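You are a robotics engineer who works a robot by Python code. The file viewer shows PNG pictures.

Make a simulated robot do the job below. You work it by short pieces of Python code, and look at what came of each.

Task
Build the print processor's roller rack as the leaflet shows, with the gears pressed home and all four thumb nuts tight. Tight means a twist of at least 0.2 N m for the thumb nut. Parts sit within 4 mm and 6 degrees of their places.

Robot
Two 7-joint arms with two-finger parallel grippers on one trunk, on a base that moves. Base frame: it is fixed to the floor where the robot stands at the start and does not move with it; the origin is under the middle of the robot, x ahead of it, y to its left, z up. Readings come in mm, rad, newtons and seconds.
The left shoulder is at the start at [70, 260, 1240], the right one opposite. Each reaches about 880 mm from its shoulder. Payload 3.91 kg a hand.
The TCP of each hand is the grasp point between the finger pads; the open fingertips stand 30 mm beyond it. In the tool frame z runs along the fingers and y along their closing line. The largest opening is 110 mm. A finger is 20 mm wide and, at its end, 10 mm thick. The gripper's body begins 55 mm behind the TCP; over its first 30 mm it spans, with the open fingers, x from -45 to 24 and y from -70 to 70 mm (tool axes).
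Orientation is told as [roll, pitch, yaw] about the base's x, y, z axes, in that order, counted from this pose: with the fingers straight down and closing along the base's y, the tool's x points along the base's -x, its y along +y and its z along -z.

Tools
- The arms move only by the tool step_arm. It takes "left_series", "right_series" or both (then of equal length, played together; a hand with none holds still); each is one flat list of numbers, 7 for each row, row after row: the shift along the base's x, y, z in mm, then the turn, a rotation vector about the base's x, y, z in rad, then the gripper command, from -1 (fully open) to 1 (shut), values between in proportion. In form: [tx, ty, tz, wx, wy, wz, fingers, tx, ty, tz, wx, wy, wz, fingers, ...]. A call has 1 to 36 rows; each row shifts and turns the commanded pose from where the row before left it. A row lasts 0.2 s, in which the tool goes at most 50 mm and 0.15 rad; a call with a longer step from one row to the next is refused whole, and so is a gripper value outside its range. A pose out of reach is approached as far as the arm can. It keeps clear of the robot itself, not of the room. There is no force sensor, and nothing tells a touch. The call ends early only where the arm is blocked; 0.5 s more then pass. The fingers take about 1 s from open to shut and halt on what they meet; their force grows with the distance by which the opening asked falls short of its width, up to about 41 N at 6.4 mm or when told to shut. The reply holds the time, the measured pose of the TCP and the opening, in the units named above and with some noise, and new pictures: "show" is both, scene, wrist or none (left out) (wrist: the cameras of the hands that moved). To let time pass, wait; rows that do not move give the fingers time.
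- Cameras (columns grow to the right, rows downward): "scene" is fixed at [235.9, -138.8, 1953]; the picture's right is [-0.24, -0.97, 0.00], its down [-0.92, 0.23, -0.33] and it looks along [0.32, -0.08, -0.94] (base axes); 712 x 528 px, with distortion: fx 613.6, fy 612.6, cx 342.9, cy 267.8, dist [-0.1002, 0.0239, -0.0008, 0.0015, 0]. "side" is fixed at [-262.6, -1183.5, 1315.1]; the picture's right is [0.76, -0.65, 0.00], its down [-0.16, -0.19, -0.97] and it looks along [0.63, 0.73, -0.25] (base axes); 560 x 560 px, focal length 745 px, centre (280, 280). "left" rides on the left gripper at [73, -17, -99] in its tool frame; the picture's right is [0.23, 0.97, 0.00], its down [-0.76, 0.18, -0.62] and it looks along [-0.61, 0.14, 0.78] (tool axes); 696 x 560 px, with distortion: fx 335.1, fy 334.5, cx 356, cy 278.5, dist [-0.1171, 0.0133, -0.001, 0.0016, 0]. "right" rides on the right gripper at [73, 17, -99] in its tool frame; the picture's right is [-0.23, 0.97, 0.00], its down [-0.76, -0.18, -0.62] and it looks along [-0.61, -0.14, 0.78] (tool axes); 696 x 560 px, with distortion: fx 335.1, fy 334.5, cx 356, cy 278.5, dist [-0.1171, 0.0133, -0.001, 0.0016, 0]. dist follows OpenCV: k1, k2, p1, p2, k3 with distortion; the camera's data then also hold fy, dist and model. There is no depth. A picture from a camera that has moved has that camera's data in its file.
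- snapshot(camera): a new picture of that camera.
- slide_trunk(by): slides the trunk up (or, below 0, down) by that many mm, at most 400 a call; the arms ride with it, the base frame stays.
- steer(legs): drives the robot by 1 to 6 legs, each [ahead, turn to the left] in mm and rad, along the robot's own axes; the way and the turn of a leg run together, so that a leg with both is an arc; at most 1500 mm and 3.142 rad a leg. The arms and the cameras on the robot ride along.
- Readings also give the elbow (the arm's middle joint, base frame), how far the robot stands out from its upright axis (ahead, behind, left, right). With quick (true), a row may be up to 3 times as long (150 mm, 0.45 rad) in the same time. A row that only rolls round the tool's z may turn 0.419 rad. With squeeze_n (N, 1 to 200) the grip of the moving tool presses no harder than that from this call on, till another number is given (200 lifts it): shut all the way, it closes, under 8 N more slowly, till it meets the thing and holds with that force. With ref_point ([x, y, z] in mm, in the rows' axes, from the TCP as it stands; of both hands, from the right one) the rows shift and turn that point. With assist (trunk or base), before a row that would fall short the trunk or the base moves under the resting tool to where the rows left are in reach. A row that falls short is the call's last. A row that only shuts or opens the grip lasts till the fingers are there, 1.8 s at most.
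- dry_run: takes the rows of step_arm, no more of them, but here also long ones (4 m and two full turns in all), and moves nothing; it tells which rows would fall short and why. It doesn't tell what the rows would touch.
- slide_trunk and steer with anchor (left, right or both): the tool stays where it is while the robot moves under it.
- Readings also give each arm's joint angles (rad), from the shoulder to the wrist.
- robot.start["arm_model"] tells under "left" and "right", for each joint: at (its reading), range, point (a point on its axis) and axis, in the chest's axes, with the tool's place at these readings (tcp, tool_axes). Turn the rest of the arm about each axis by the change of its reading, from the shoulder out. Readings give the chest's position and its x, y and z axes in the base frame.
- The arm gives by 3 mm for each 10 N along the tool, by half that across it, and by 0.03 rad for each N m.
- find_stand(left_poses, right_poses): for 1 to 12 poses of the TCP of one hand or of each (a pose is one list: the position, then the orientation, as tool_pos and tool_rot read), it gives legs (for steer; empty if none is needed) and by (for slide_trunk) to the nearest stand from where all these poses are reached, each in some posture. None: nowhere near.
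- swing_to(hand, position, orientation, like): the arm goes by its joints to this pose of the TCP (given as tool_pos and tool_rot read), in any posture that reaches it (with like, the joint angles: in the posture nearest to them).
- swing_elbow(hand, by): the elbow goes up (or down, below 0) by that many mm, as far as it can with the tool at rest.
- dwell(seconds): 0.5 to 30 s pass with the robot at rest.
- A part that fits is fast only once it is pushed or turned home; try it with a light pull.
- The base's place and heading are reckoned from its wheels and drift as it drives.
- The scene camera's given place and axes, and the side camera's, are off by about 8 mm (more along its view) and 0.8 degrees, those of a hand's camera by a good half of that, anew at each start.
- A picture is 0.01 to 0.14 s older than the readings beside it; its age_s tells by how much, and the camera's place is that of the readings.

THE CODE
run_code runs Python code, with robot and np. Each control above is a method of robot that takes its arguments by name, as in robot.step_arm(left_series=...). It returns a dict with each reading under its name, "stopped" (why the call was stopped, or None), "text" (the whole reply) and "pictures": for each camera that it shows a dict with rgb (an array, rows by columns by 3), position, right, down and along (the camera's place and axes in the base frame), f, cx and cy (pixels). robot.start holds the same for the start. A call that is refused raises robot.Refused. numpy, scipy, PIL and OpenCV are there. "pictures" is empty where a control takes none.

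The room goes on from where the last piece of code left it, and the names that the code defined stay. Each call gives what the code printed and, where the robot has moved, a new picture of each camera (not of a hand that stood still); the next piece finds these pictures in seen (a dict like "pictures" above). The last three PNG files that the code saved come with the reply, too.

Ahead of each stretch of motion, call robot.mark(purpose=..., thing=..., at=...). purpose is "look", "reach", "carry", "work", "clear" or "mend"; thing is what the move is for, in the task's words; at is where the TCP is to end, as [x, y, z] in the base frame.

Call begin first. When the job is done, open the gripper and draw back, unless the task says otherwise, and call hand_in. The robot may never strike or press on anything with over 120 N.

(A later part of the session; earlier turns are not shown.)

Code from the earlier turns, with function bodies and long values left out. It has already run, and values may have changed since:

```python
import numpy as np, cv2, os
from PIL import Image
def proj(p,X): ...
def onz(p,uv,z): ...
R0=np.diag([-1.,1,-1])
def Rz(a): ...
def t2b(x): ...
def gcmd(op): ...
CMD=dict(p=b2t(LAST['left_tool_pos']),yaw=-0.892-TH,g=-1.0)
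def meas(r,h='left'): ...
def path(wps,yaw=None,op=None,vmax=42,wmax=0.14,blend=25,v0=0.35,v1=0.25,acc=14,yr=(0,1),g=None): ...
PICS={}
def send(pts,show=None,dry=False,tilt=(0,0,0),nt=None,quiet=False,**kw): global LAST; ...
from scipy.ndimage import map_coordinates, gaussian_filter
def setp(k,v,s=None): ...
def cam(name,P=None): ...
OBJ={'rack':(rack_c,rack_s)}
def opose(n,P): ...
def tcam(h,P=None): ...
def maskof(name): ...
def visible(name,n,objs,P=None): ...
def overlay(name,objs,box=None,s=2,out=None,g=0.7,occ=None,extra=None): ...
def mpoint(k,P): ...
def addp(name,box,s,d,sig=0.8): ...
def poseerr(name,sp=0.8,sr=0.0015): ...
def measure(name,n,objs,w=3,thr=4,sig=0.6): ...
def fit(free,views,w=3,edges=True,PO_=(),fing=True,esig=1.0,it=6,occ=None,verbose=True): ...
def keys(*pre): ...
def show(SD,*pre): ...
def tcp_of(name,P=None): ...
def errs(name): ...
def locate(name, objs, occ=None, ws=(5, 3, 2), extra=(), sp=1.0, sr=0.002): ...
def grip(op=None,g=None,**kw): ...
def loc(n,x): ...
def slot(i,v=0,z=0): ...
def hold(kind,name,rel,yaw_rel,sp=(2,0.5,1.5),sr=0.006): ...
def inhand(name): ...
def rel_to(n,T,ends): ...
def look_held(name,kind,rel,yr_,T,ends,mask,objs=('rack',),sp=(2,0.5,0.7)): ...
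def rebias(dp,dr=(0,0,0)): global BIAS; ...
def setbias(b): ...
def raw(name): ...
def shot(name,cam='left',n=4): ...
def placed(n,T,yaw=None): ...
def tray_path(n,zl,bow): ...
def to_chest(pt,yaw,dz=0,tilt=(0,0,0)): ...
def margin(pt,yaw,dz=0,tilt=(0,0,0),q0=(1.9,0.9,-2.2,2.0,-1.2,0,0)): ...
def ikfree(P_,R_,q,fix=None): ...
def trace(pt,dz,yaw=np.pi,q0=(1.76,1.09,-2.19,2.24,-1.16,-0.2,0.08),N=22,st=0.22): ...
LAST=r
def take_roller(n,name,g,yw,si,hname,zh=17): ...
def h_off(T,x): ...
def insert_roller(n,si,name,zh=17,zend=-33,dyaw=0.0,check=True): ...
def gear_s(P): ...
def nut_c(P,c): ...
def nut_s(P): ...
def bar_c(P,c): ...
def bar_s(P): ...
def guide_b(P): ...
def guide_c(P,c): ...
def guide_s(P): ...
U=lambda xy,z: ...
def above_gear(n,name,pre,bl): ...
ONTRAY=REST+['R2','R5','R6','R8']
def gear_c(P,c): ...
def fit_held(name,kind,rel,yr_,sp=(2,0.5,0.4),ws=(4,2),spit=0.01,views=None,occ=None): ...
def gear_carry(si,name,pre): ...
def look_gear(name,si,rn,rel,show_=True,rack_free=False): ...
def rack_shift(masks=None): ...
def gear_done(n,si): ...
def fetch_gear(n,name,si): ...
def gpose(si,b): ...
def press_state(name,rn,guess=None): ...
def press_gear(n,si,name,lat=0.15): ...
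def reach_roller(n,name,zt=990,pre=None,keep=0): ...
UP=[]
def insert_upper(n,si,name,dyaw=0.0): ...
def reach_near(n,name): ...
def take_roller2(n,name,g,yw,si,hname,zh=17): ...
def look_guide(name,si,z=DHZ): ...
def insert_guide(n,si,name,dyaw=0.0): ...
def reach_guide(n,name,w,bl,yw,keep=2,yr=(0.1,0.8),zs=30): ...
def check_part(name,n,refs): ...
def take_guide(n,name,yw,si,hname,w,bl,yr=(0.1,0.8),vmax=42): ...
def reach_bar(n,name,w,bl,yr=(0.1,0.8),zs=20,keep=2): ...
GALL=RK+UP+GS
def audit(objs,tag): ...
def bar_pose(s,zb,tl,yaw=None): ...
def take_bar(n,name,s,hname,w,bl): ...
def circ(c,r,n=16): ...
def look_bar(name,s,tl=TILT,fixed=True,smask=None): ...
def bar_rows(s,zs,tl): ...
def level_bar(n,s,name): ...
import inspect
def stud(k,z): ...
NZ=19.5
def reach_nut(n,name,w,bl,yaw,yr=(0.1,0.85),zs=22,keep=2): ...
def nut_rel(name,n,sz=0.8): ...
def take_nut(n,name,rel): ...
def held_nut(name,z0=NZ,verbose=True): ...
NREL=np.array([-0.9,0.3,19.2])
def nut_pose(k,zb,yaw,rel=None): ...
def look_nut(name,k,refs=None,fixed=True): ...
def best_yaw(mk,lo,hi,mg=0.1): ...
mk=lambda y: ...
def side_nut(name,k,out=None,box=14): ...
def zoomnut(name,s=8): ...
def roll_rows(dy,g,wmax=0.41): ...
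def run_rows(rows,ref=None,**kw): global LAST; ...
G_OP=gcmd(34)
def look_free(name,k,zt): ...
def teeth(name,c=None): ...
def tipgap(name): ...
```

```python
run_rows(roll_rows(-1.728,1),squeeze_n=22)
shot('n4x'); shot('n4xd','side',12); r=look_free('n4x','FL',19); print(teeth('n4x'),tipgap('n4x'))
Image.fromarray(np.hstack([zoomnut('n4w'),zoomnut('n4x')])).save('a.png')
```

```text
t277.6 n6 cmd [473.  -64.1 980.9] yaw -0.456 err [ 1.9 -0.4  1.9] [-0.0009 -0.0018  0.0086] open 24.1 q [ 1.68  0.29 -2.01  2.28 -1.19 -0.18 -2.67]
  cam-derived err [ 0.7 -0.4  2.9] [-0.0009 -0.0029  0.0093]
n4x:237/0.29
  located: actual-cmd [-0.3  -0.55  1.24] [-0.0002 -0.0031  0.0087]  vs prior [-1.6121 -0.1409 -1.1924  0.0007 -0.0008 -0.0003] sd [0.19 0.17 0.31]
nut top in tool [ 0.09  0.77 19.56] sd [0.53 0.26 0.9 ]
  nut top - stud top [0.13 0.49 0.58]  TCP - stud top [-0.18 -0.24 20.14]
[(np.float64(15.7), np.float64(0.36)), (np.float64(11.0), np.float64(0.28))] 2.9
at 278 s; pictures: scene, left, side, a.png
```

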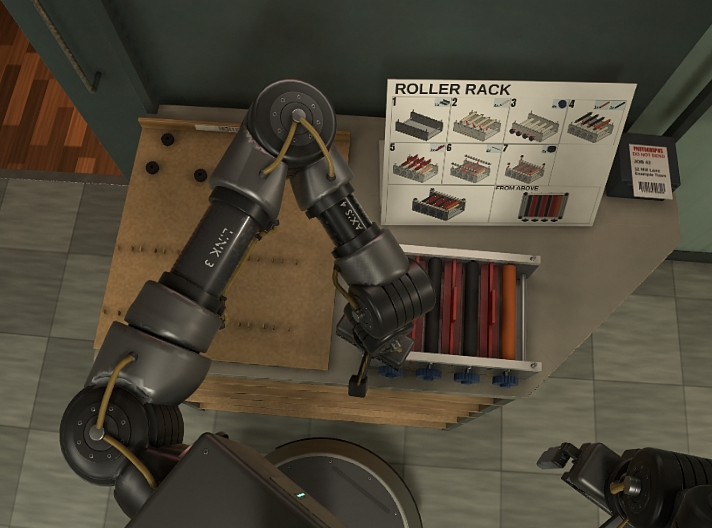

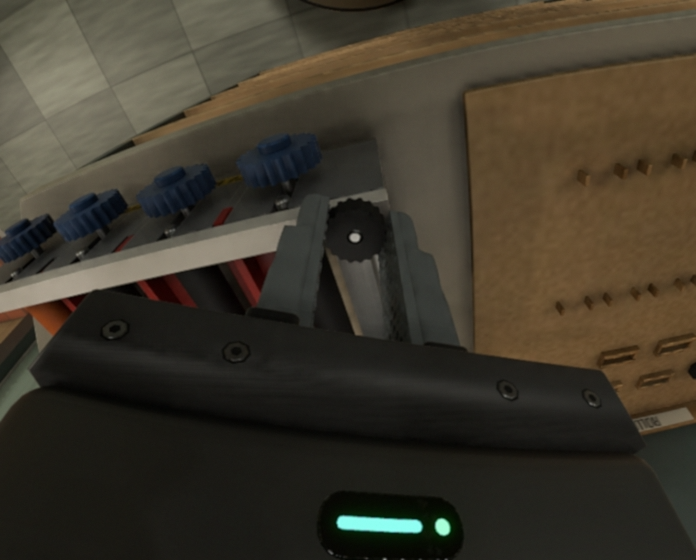

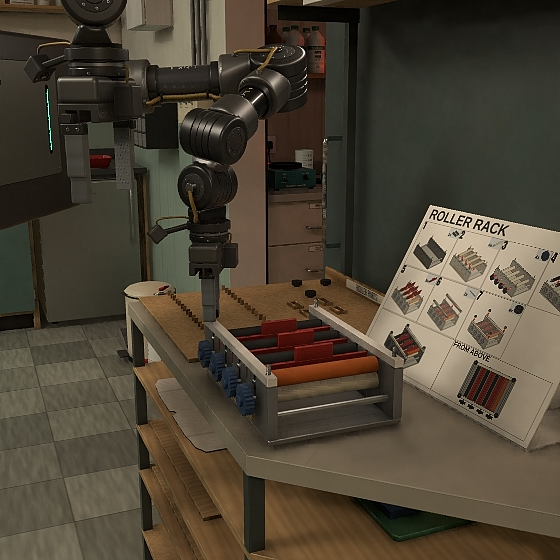

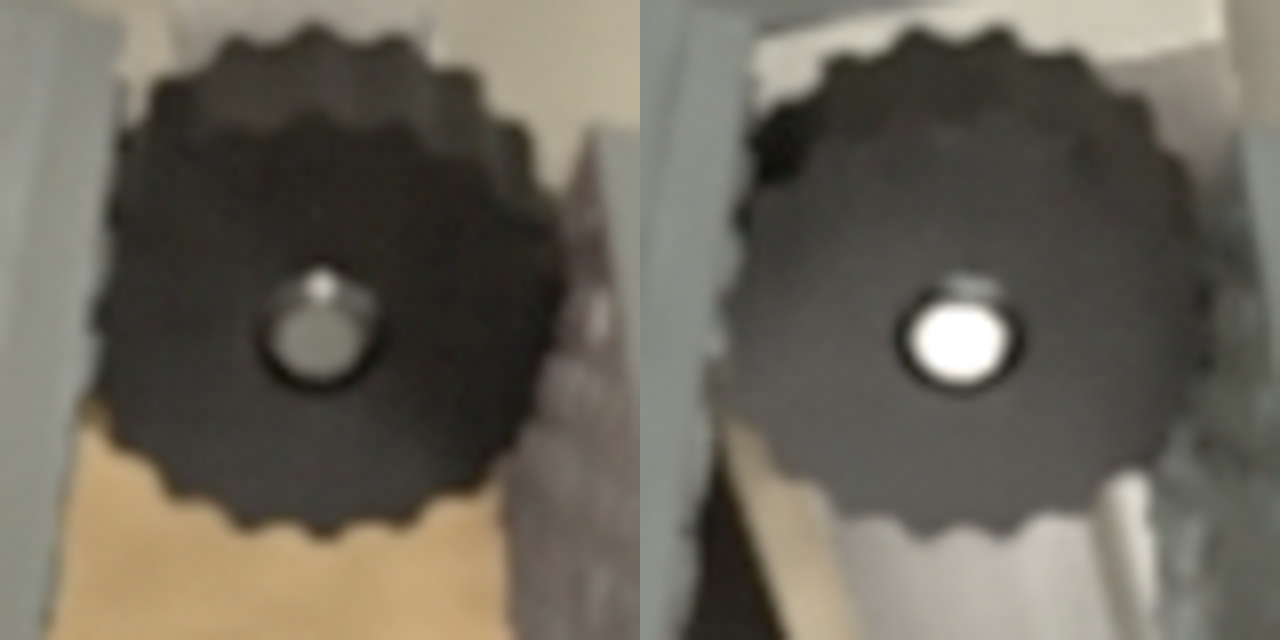

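```python
run_rows([[0,0,0,0,0,0,1],[0,0,0,0,0,-0.1,1],[0,0,0,0,0,-0.1,1]],squeeze_n=40)
shot('n4y'); r=look_free('n4y','FL',19); print(teeth('n4y'),tipgap('n4y'))
Image.fromarray(np.hstack([zoomnut('n4x'),zoomnut('n4y')])).save('a.png')
```

```text
t278.6 n3 cmd [473.  -64.1 980.9] yaw -0.656 err [ 1.8 -0.6  1.9] [0.     0.     0.0166] open 23.8 q [ 1.68  0.3  -2.    2.28 -1.19 -0.18 -2.87]
  cam-derived err [-0.9 -0.7  1.6] [-0.0002 -0.0005  0.0162]
n4y:151/0.32
  located: actual-cmd [-0.04 -0.59  0.95] [ 0.0001 -0.001   0.016 ]  vs prior [-0.4874  0.0253 -0.7861  0.0002 -0.0008 -0.0004] sd [0.22 0.17 0.39]
nut top in tool [ 0.2   0.86 19.37] sd [0.48 0.3  0.89]
  nut top - stud top [0.45 0.52 0.48]  TCP - stud top [ 0.08 -0.28 19.85]
[(np.float64(16.3), np.float64(0.35)), (np.float64(11.4), np.float64(0.32))] 2.9
at 279 s; pictures: scene, left, side, a.png
```

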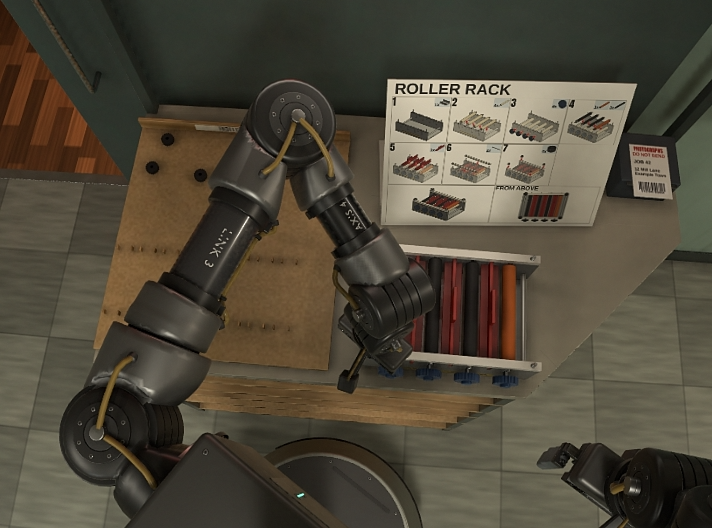

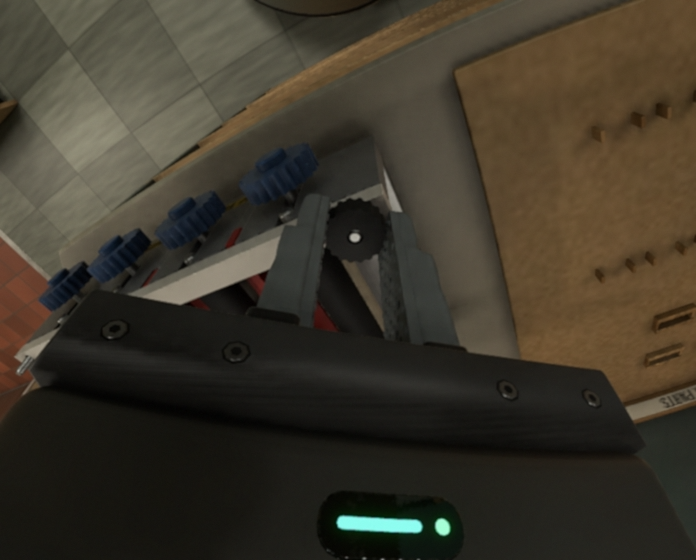

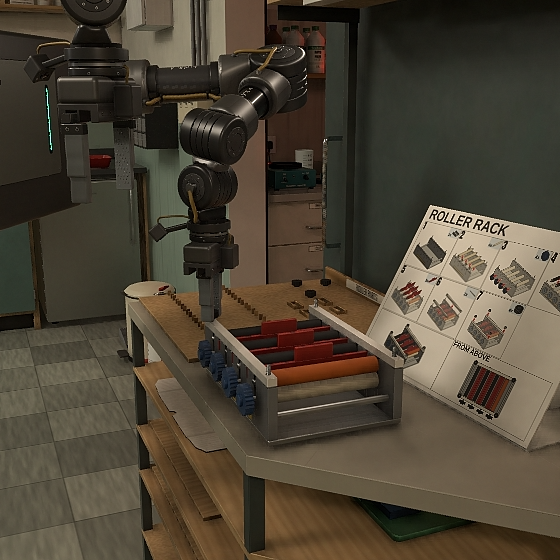

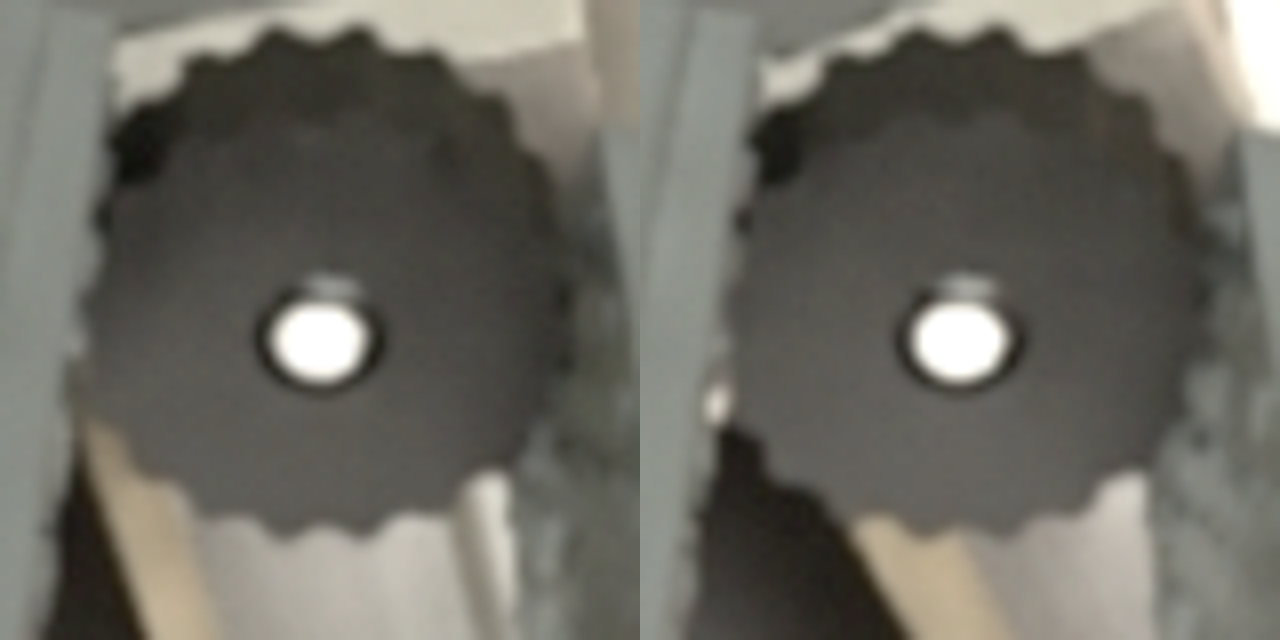

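```python
def nut_done(n,k):
    robot.mark(purpose='clear',thing='thumb nut',at=list(t2b(CMD['p']+[0,0,40])))
    run_rows([[0,0,0,0,0,0,gcmd(40)]])
    placed(n,stud(k,26.4),0); UP.append(n); GALL.append(n) if n not in GALL else None
print(GALL)
nut_done('N4','FL')
setbias([0.6,0.8,0.8,0,0,0.003]); c=CMD['p']; g=loc('N3',(0,0,NZ))
robot.mark(purpose='reach',thing='thumb nut',at=list(t2b(g)))
pts=path([[c[0],c[1],1025],[640,120,1010],g+[0,0,70],g+[0,0,22]],yaw=2.9,op=40,blend=[22,80,40],wmax=0.145)
print(len(pts),np.round(pts[:4],2))
send(pts); shot('n3a'); rel=nut_rel('n3a','N3')
overlay('n3a',['H','N1','N2'],(0,0,696,400),2,'b.png');
```

```text
['rack', 'R1', 'R3', 'R4', 'R7', 'R5', 'R6', 'R2', 'R8', 'D3', 'D2', 'D1', 'G1', 'G2', 'G3', 'G4', 'B1', 'B2']
t279.4 n1 cmd [473.  -64.1 980.9] yaw -0.656 err [ 2.  -0.7  1.7] [-0.001   0.002   0.0046] open 40.4 q [ 1.68  0.3  -2.    2.28 -1.19 -0.18 -2.88]
26 [[ 474.08  -64.06  996.75   -0.57    0.27]
 [ 477.3   -60.49 1018.42   -0.42    0.27]
 [ 491.67  -44.54 1023.41   -0.28    0.27]
 [ 506.97  -27.57 1022.03   -0.14    0.27]]
t285.2 n26 cmd [808.3 308.3 911.8] yaw 2.900 err [ 0.9 -2.  -1.3] [0.0002 0.001  0.0006] open 40.4 q [ 1.5   1.15 -2.06  1.21 -1.04  0.16 -1.15]
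  cam-derived err [ 1.   0.8 -0.3] [0.0002 0.0006 0.0014]
n3a:67/0.59
nut top - TCP [ -0.35   0.65 -40.21] moved [0.56 0.04 0.51] sd [0.33 0.11 0.63]
at 285 s; pictures: scene, left, side, b.png
```

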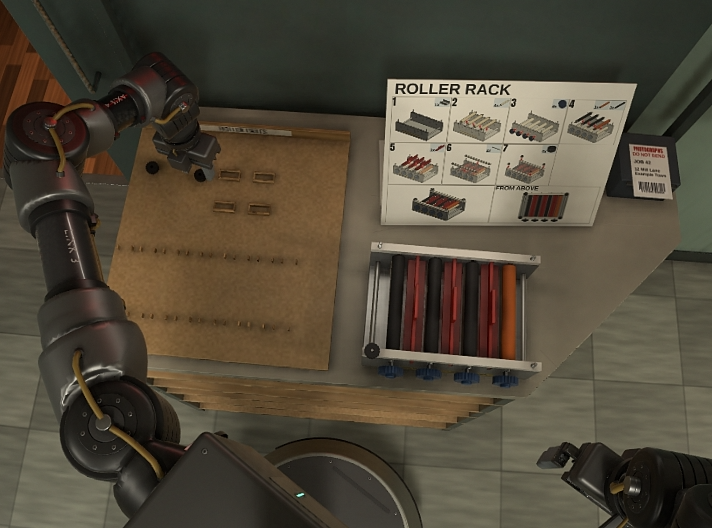

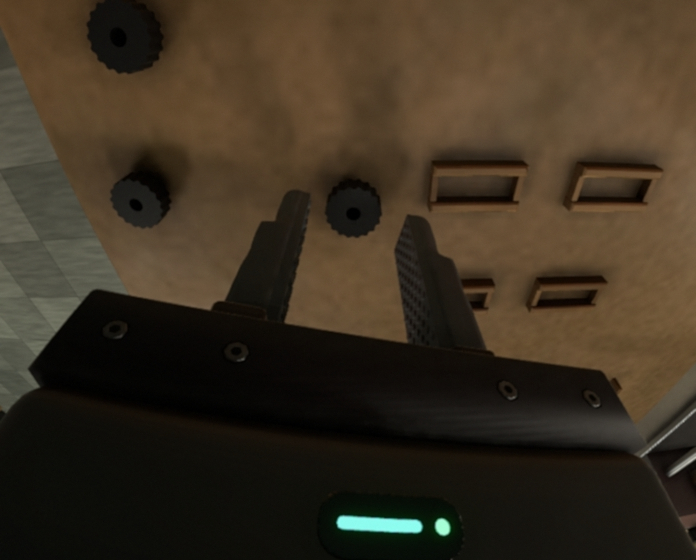

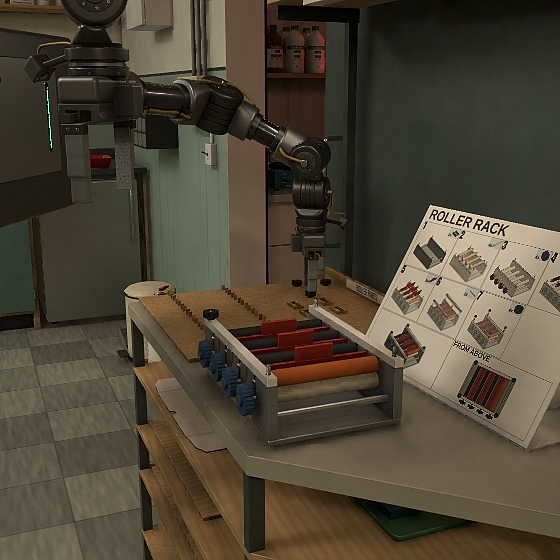

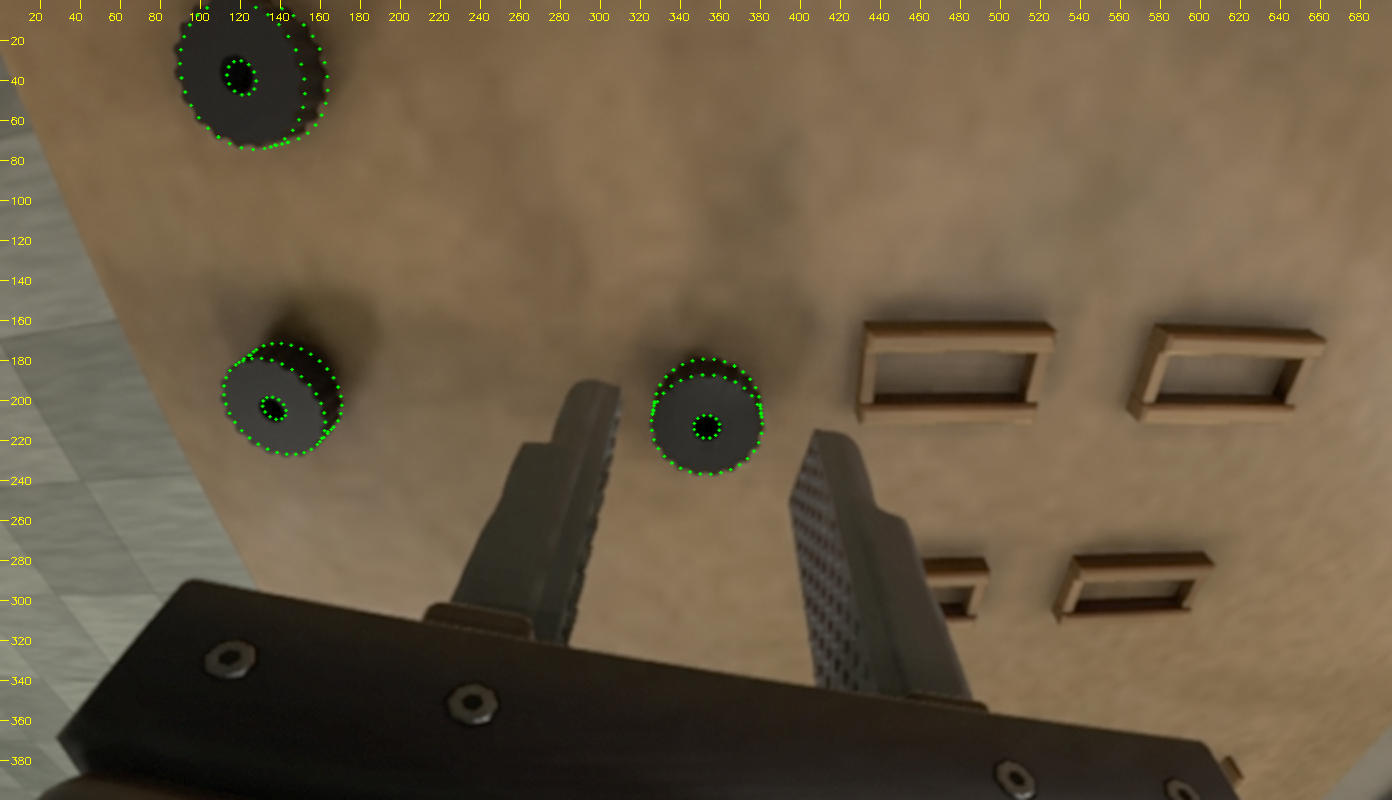

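```python
t,R=tcp_of('n3a'); print([(R.T@(np.ravel(onz(cam('n3a'),uv,863))-t)).round(1) for uv in((430,209),(433,162))])
def take_nut(n,name,rel):
    yw=CMD['yaw']; off=Rz(yw)@R0@np.array([0,0.3,NZ]); d=(rel-off); assert np.abs(d[:2]).max()<4
    g=CMD['p']+d*[0.8,0.8,1]
    send(path([g],vmax=12,v0=0.7,v1=0.4,op=34)+[(*g,yw,1.0),(*g,yw,1.0)],squeeze_n=200); assert 21<LAST['left_opening']<27.5
    shot(name+'g'); r=held_nut(name+'g'); NREL[:]=r; return r
r=take_nut('N3','n3',rel)
c=CMD['p']; robot.mark(purpose='carry',thing='thumb nut',at=list(t2b(nut_pose('BL',17,5.5))))
setbias([0.6,0.8,0.5,0,0,0.003]); c=CMD['p']
mk=lambda y: path([[c[0],c[1],985],[700,40,1022],nut_pose('BL',30.5,y)+[0,0,22],nut_pose('BL',30.5,y)],yaw=y,blend=[60,50,16],wmax=0.145,yr=(0.03,0.97))
yw=best_yaw(mk,4.8,6.2,mg=0.12); print(yw)
send(mk(yw)); ONTRAY.remove('N3')
shot('n3h'); d=look_nut('n3h','BL'); print(LAST["left joints allow a turn about the tool's z of"])
shot('n3hd','side',8); Image.fromarray(side_nut('n3h','BL')).save('a.png')
```

```text
[array([ 6.4, 35.6, 48. ]), array([28.4, 28.8, 47.9])]
t286.8 n4 cmd [808.1 309.  891. ] yaw 2.900 err [-0.7 -1.5 -1. ] [0.0007 0.0029 0.0006] open 24.6 q [ 1.44  1.13 -2.06  1.18 -0.99  0.17 -1.15]
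  cam-derived err [-1.5  1.4  0.1] [ 0.0015  0.0045 -0.0006]
nut top in tool [ 0.91  0.33 19.56] sd [0.56 0.23 0.95]
5.930000000000001
t292.1 n24 cmd [663.7 -61.6 999.5] yaw 5.930 err [ 0.3 -0.9  0.8] [-0.0025  0.002  -0.0012] open 24.6 q [ 1.68  0.55 -1.93  1.73 -1.25  0.04  2.94]
  cam-derived err [-0.4 -0.2  0.7] [-0.0012  0.0025 -0.0013]
n3h:407/0.38
  located: actual-cmd [-0.33 -0.49  0.81] [-0.0004  0.0012 -0.0003]  vs prior [-0.265   0.0447  0.0832  0.0014 -0.0011  0.0009] sd [0.16 0.11 0.24]
nut top in tool [ 0.59  0.75 20.  ] sd [0.51 0.26 0.87]
  nut underside - stud top [-0.2  -0.19  5.31] in tool [ 0.86  0.69 19.56]
[6.109, 0.0]
at 292 s; pictures: scene, left, side, b.png, a.png
```

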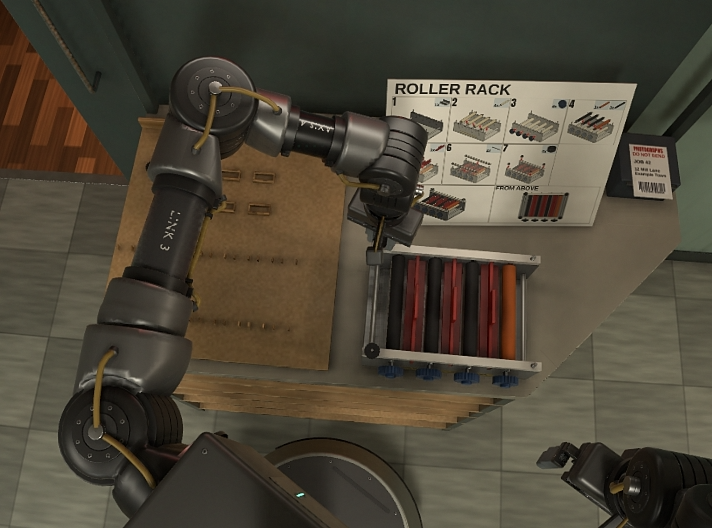

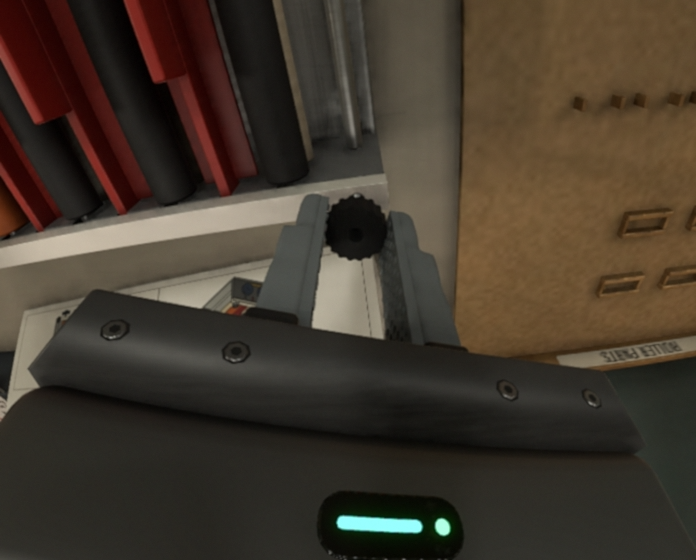

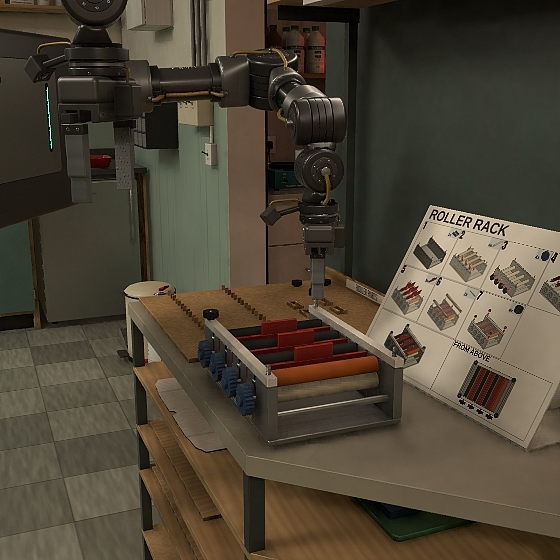

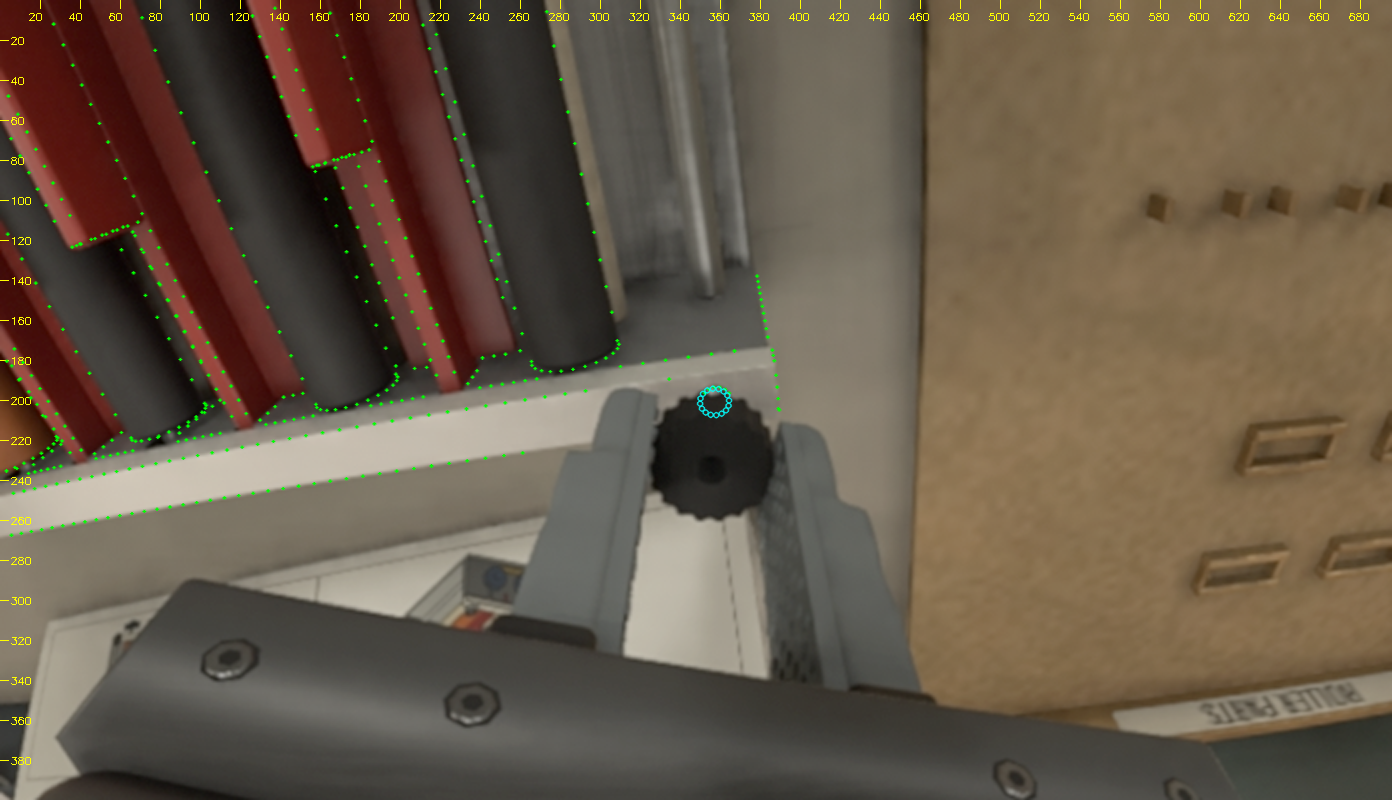

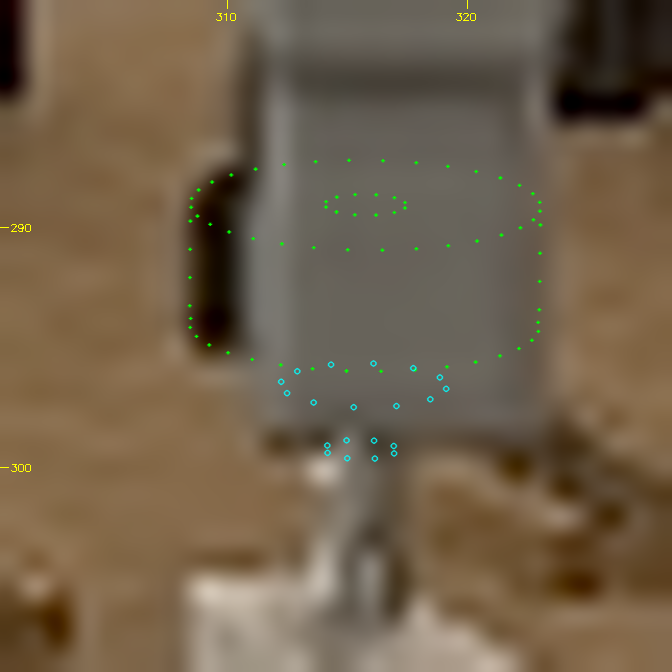

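```python
def start_nut(k,name,d,stroke=5.7):
    yw=CMD['yaw']; e=errs(name+'h')[0]; rebias(np.r_[0.7*e[:2],0.6*e[2]])
    send([(*nut_pose(k,z,yw),yw,1) for z in(28,25.5,23,20.5)])
    shot(name+'i'); d=look_nut(name+'i',k); assert d[2]<-3.3 and np.hypot(*d[:2])<1.8,'not on the stud'
    robot.mark(purpose='work',thing='thumb nut',at=list(t2b(nut_pose(k,12.9,yw))))
    dz=-(8.8+3.2+d[2])
    run_rows([[-0.15*d[0],-0.15*d[1],dz*f,0,0,0,1] for f in(0.4,0.35,0.25)]+roll_rows(-stroke,1),ref=(NREL[0],0,0))
    shot(name+'m'); r=look_free(name+'m',k,NREL[2]); print(teeth(name+'m'),tipgap(name+'m')); return r
r=start_nut('BL','n3',d)
Image.fromarray(np.hstack([zoomnut('n3i'),zoomnut('n3m'),zoomnut('n4m')])).save('a.png'); print(LAST["left joints allow a turn about the tool's z of"])
```

```text
t293.4 n4 cmd [663.5 -62.  989.5] yaw 5.930 err [ 1.7 -1.  -0.2] [-0.0032  0.0001 -0.0012] open 24.6 q [ 1.66  0.55 -1.93  1.73 -1.24  0.02  2.94]
  cam-derived err [0.8 0.7 1.9] [-0.0019 -0.0012 -0.0027]
n3i:368/0.39
  located: actual-cmd [-0.54 -0.14  0.63] [-0.0007 -0.0011 -0.0015]  vs prior [-1.7681 -0.0053 -0.1863  0.0018 -0.0006  0.0005] sd [0.16 0.11 0.24]
nut top in tool [ 0.83  0.63 19.76] sd [0.52 0.22 0.89]
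  nut underside - stud top [-0.62 -0.22 -4.87] in tool [ 0.95  0.6  19.56]
t297.4 n18 cmd [663.8 -61.3 982.4] yaw 0.230 err [0.9 0.1 1. ] [-0.0003 -0.0031  0.0036] open 24.6 q [ 1.83  0.46 -2.27  1.76 -0.96  0.12 -2.67]
  cam-derived err [0.9 0.  3.7] [ 0.0013 -0.0045  0.0039]
n3m:203/0.45
  located: actual-cmd [-0.19 -0.43  2.66] [ 0.0014 -0.0034  0.0051]  vs prior [-1.0885 -0.5138  0.2919  0.0009  0.0004  0.0014] sd [0.19 0.12 0.3 ]
nut top in tool [ 0.54  0.24 19.89] sd [0.51 0.31 0.92]
  nut top - stud top [ 0.17 -0.6   3.19]  TCP - stud top [ 0.69 -0.74 23.09]
[(np.float64(15.8), np.float64(0.29)), (np.float64(17.1), np.float64(0.3))] 6.2
[0.349, -5.76]
at 297 s; pictures: scene, left, side, b.png, a.png
```

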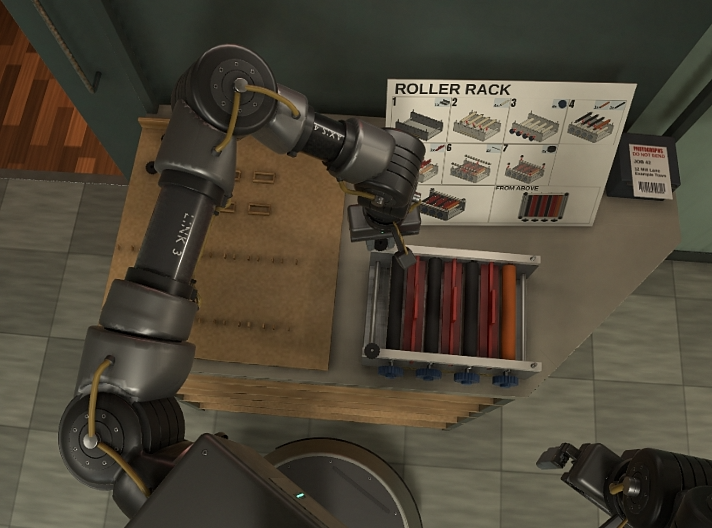

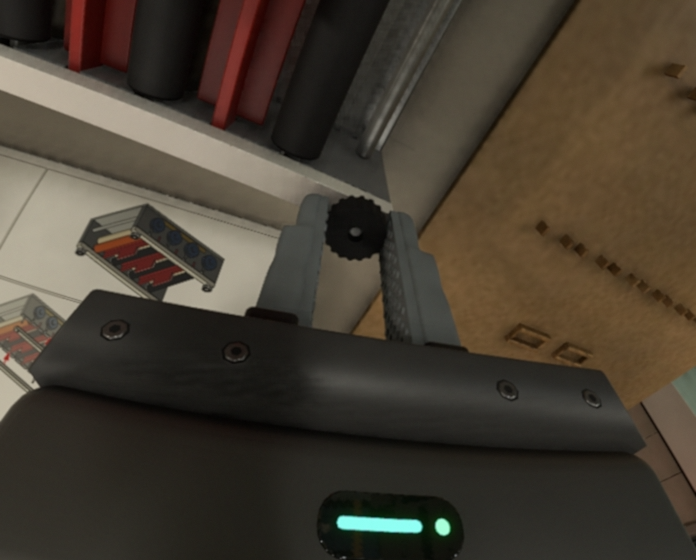

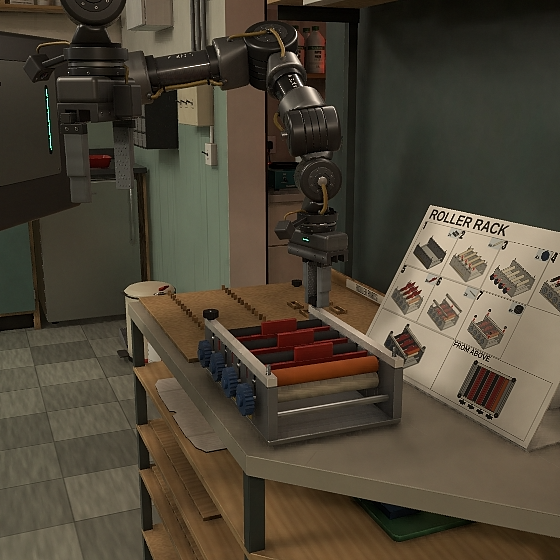

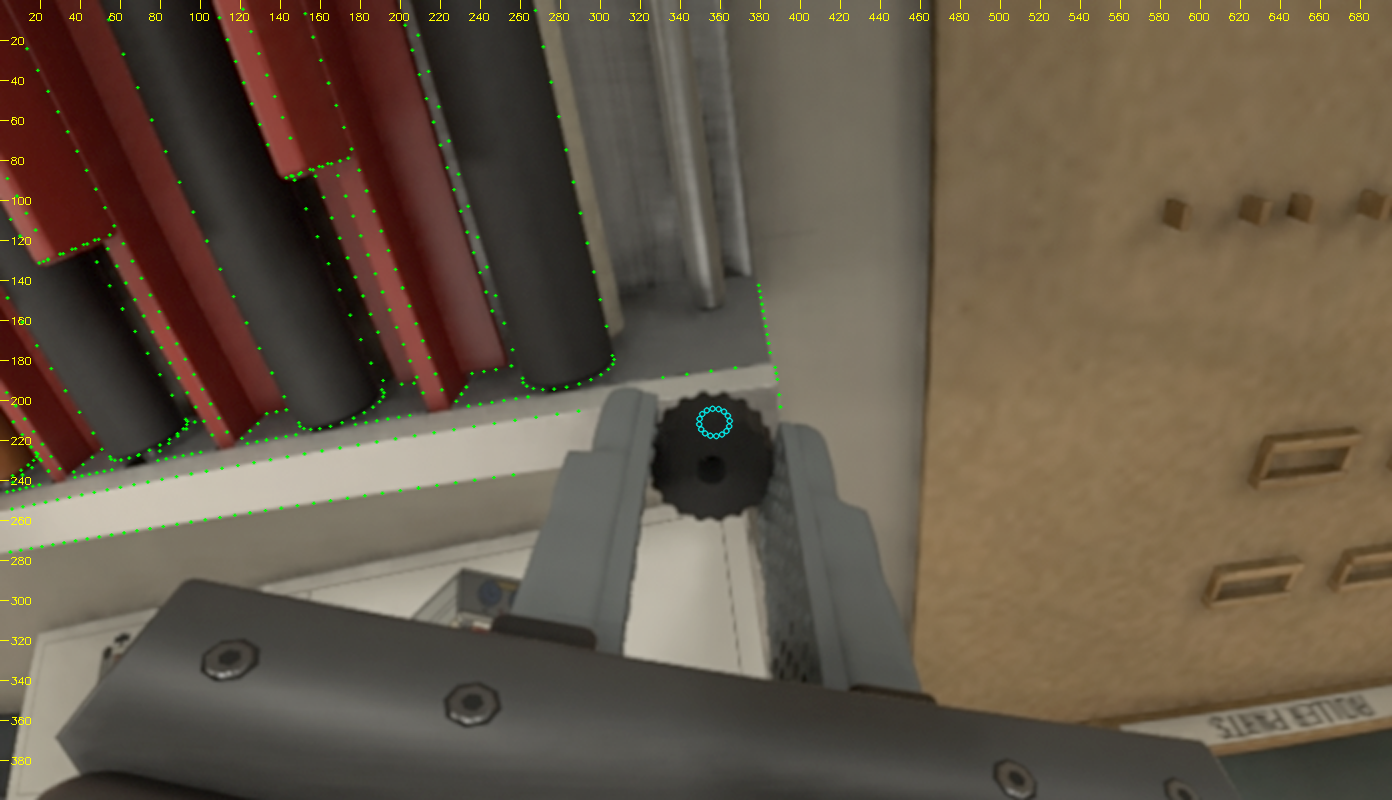

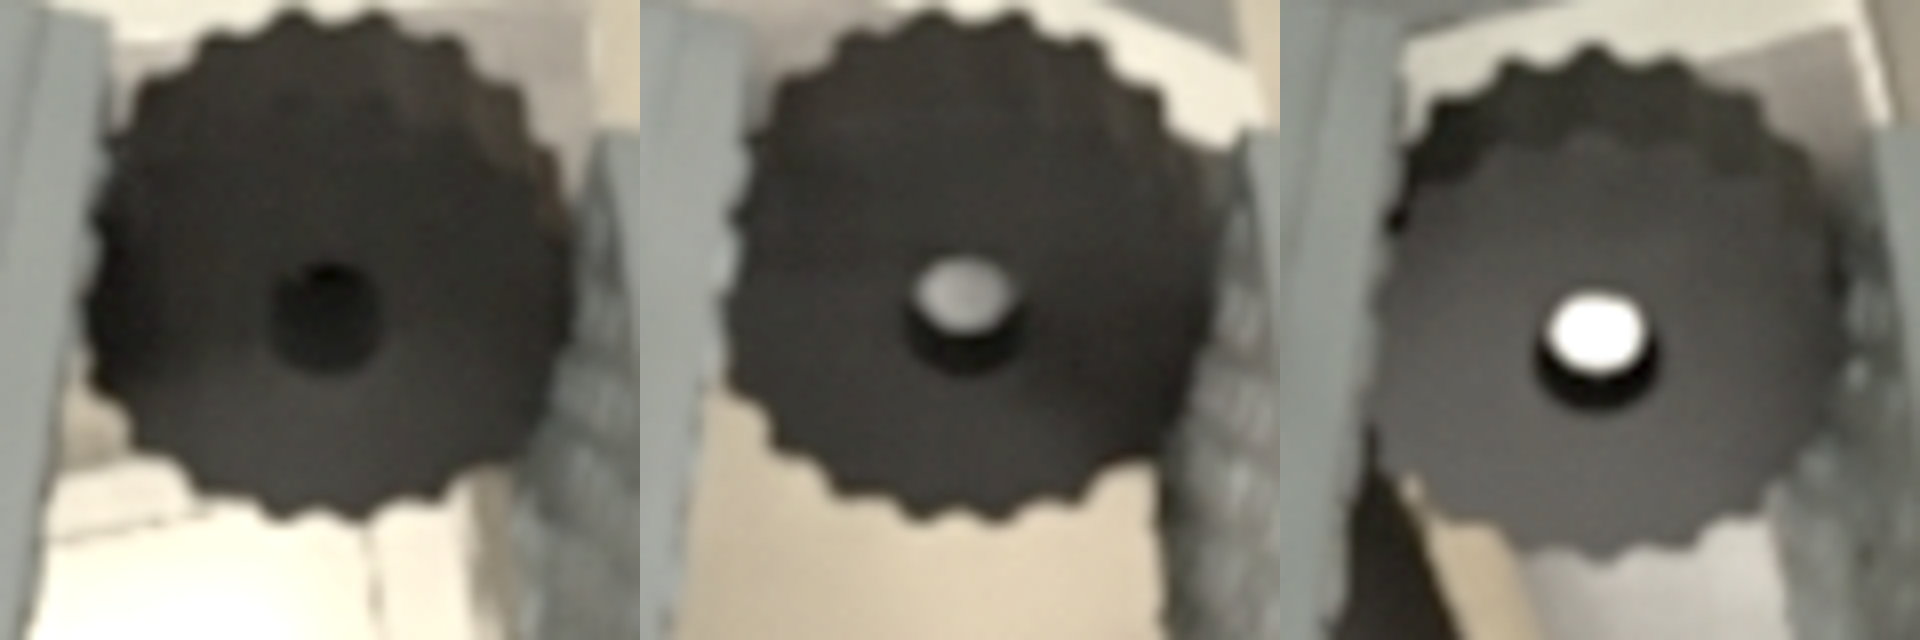

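```python
def back_rows(dy,sh):
    rr=roll_rows(dy-0.12,G_OP); return [[0,0,0,0,0,0,G_OP]]+rr+[[*sh,0,0,0.12,G_OP]]
def stroke(name,k,back,fwd,sh=(0,0,-0.4),sq=200,zt=18.5):
    run_rows(back_rows(back,sh)+[[0,0,0,0,0,0,1]]+roll_rows(-fwd,1),squeeze_n=sq)
    shot(name); r=look_free(name,k,zt); e=errs(name); print('  ',teeth(name),tipgap(name),'lag %.4f %.4f'%(meas(LAST)[1][2],raw(name)[1][2])); return r
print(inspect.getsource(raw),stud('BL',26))
r=stroke('n3o','BL',5.65,5.7,sh=(-0.4,0,-0.4))
r=stroke('n3q','BL',5.7,5.7)
r=stroke('n3t','BL',5.7,5.7)
Image.fromarray(np.hstack([zoomnut('n3o'),zoomnut('n3q'),zoomnut('n3t')])).save('a.png'); print(LAST["left joints allow a turn about the tool's z of"])
```

```text
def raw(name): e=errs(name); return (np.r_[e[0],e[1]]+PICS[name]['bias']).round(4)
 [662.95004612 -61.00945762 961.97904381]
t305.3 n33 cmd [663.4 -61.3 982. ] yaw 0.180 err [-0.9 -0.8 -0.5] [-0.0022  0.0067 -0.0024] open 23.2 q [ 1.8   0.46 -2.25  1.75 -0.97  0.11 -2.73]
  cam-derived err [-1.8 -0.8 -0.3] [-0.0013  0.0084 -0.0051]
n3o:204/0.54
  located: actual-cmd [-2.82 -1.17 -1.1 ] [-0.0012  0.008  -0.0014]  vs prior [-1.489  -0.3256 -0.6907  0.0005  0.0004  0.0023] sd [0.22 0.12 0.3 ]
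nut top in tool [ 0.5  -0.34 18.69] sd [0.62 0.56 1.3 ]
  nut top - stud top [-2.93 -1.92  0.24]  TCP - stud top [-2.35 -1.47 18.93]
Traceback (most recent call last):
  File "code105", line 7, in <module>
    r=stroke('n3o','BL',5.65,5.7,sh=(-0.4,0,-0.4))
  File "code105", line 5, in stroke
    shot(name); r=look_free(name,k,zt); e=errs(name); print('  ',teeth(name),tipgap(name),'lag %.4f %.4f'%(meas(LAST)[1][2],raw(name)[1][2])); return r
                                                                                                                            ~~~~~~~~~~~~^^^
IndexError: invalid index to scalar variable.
at 305 s; pictures: scene, left, side
```

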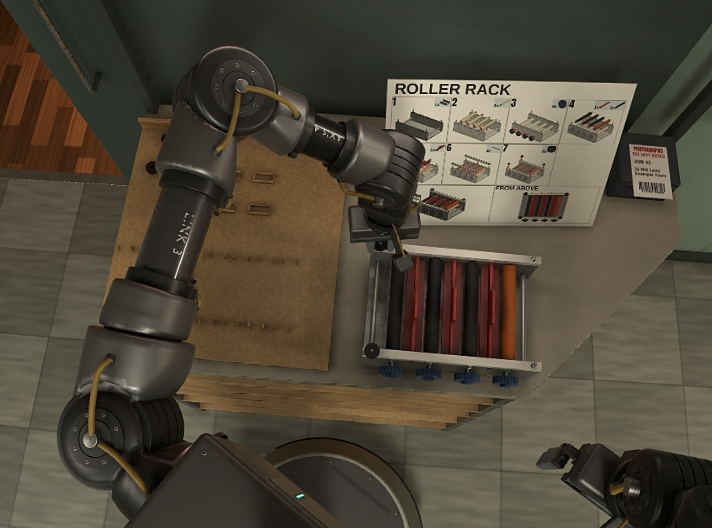

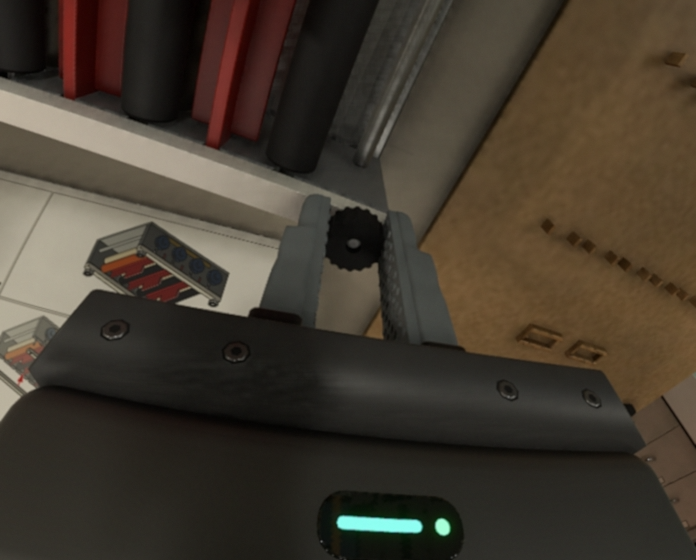

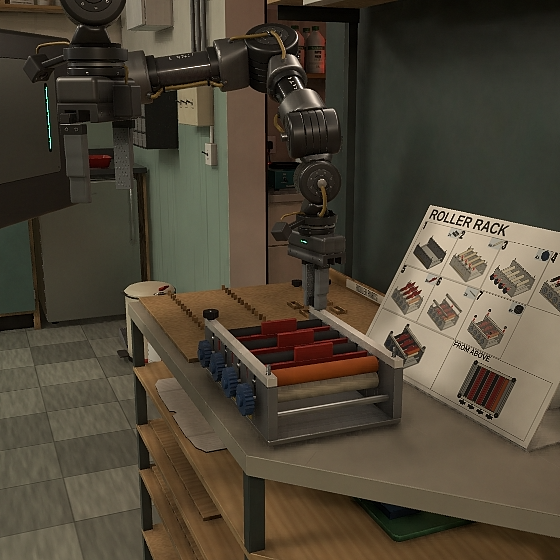

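```python
def hole_px(name):
    g=gaussian_filter(PICS[name]['rgb'].astype(float).mean(2),1.5); return g
def held_nut(name,z0=NZ,verbose=True):
    """nut top centre in the tool frame (several starts along the tool's x)"""
    t,R=tcp_of(name); OBJ['H']=OBJ['N4']; g=PICS[name]['rgb'].astype(float).mean(2); q=cam(name); best=None
    a=np.radians(np.r_[np.arange(135,226,5),np.arange(-45,46,5)]); zc=np.where(np.cos(a)<0,0,9.)
    for x in np.arange(-5,5.1,0.5):
      for y in np.arange(-2,2.6,0.5):
        I=[]
        for rr in(11.2,14.0):
            uv=proj(q,t+(np.c_[x+rr*np.cos(a),y+rr*np.sin(a),z0+zc])@R.T); I.append(map_coordinates(g,[uv[:,1],uv[:,0]],order=1))
        s=np.mean(np.log((I[1]+10)/(I[0]+10)).clip(-1,1))
        if best is None or s>best[0]: best=(s,x,y)
    c=t+R@[best[1],best[2],z0]
    for k,x in zip('vlz',c): setp('H.'+k,x,1.5)
    setp('H.yaw',0,1e-4); setp('H.pit',0,1e-4)
    for w in(3,2): SD=fit(['H.v','H.l','H.z'],{name:['H']},w=w,fing=False,it=3,occ=['H'],verbose=False)
    r=R.T@(loc('H',(0,0,0))-t)
    if verbose: print('nut top in tool',r.round(2),'sd',np.round(list(SD.values()),2))
    return r
r=look_free('n3o','BL',17.5); print(teeth('n3o'),tipgap('n3o'))
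a=overlay('n3o',['H'],(315,195,395,275),8)
Image.fromarray(np.hstack([zoomnut('n3m'),zoomnut('n3o'),a])).save('a.png')
overlay('n3o',['rack','B1','D1','D2','D3']+[x for x in UP if x[0]=='R'],(0,0,696,400),2,'b.png',occ=GALL+['H']);
```

```text
n3o:204/0.54
  located: actual-cmd [-2.82 -1.17 -1.1 ] [-0.0012  0.008  -0.0014]  vs prior [-1.489  -0.3256 -0.6907  0.0005  0.0004  0.0023] sd [0.22 0.12 0.3 ]
nut top in tool [-3.18  0.34 17.54] sd [0.53 0.34 0.93]
  nut top - stud top [ 0.58 -0.59  1.37]  TCP - stud top [-2.35 -1.47 18.93]
[(np.float64(12.5), np.float64(0.36)), (np.float64(13.1), np.float64(0.36))] 6.0
at 305 s; pictures: a.png, b.png
```

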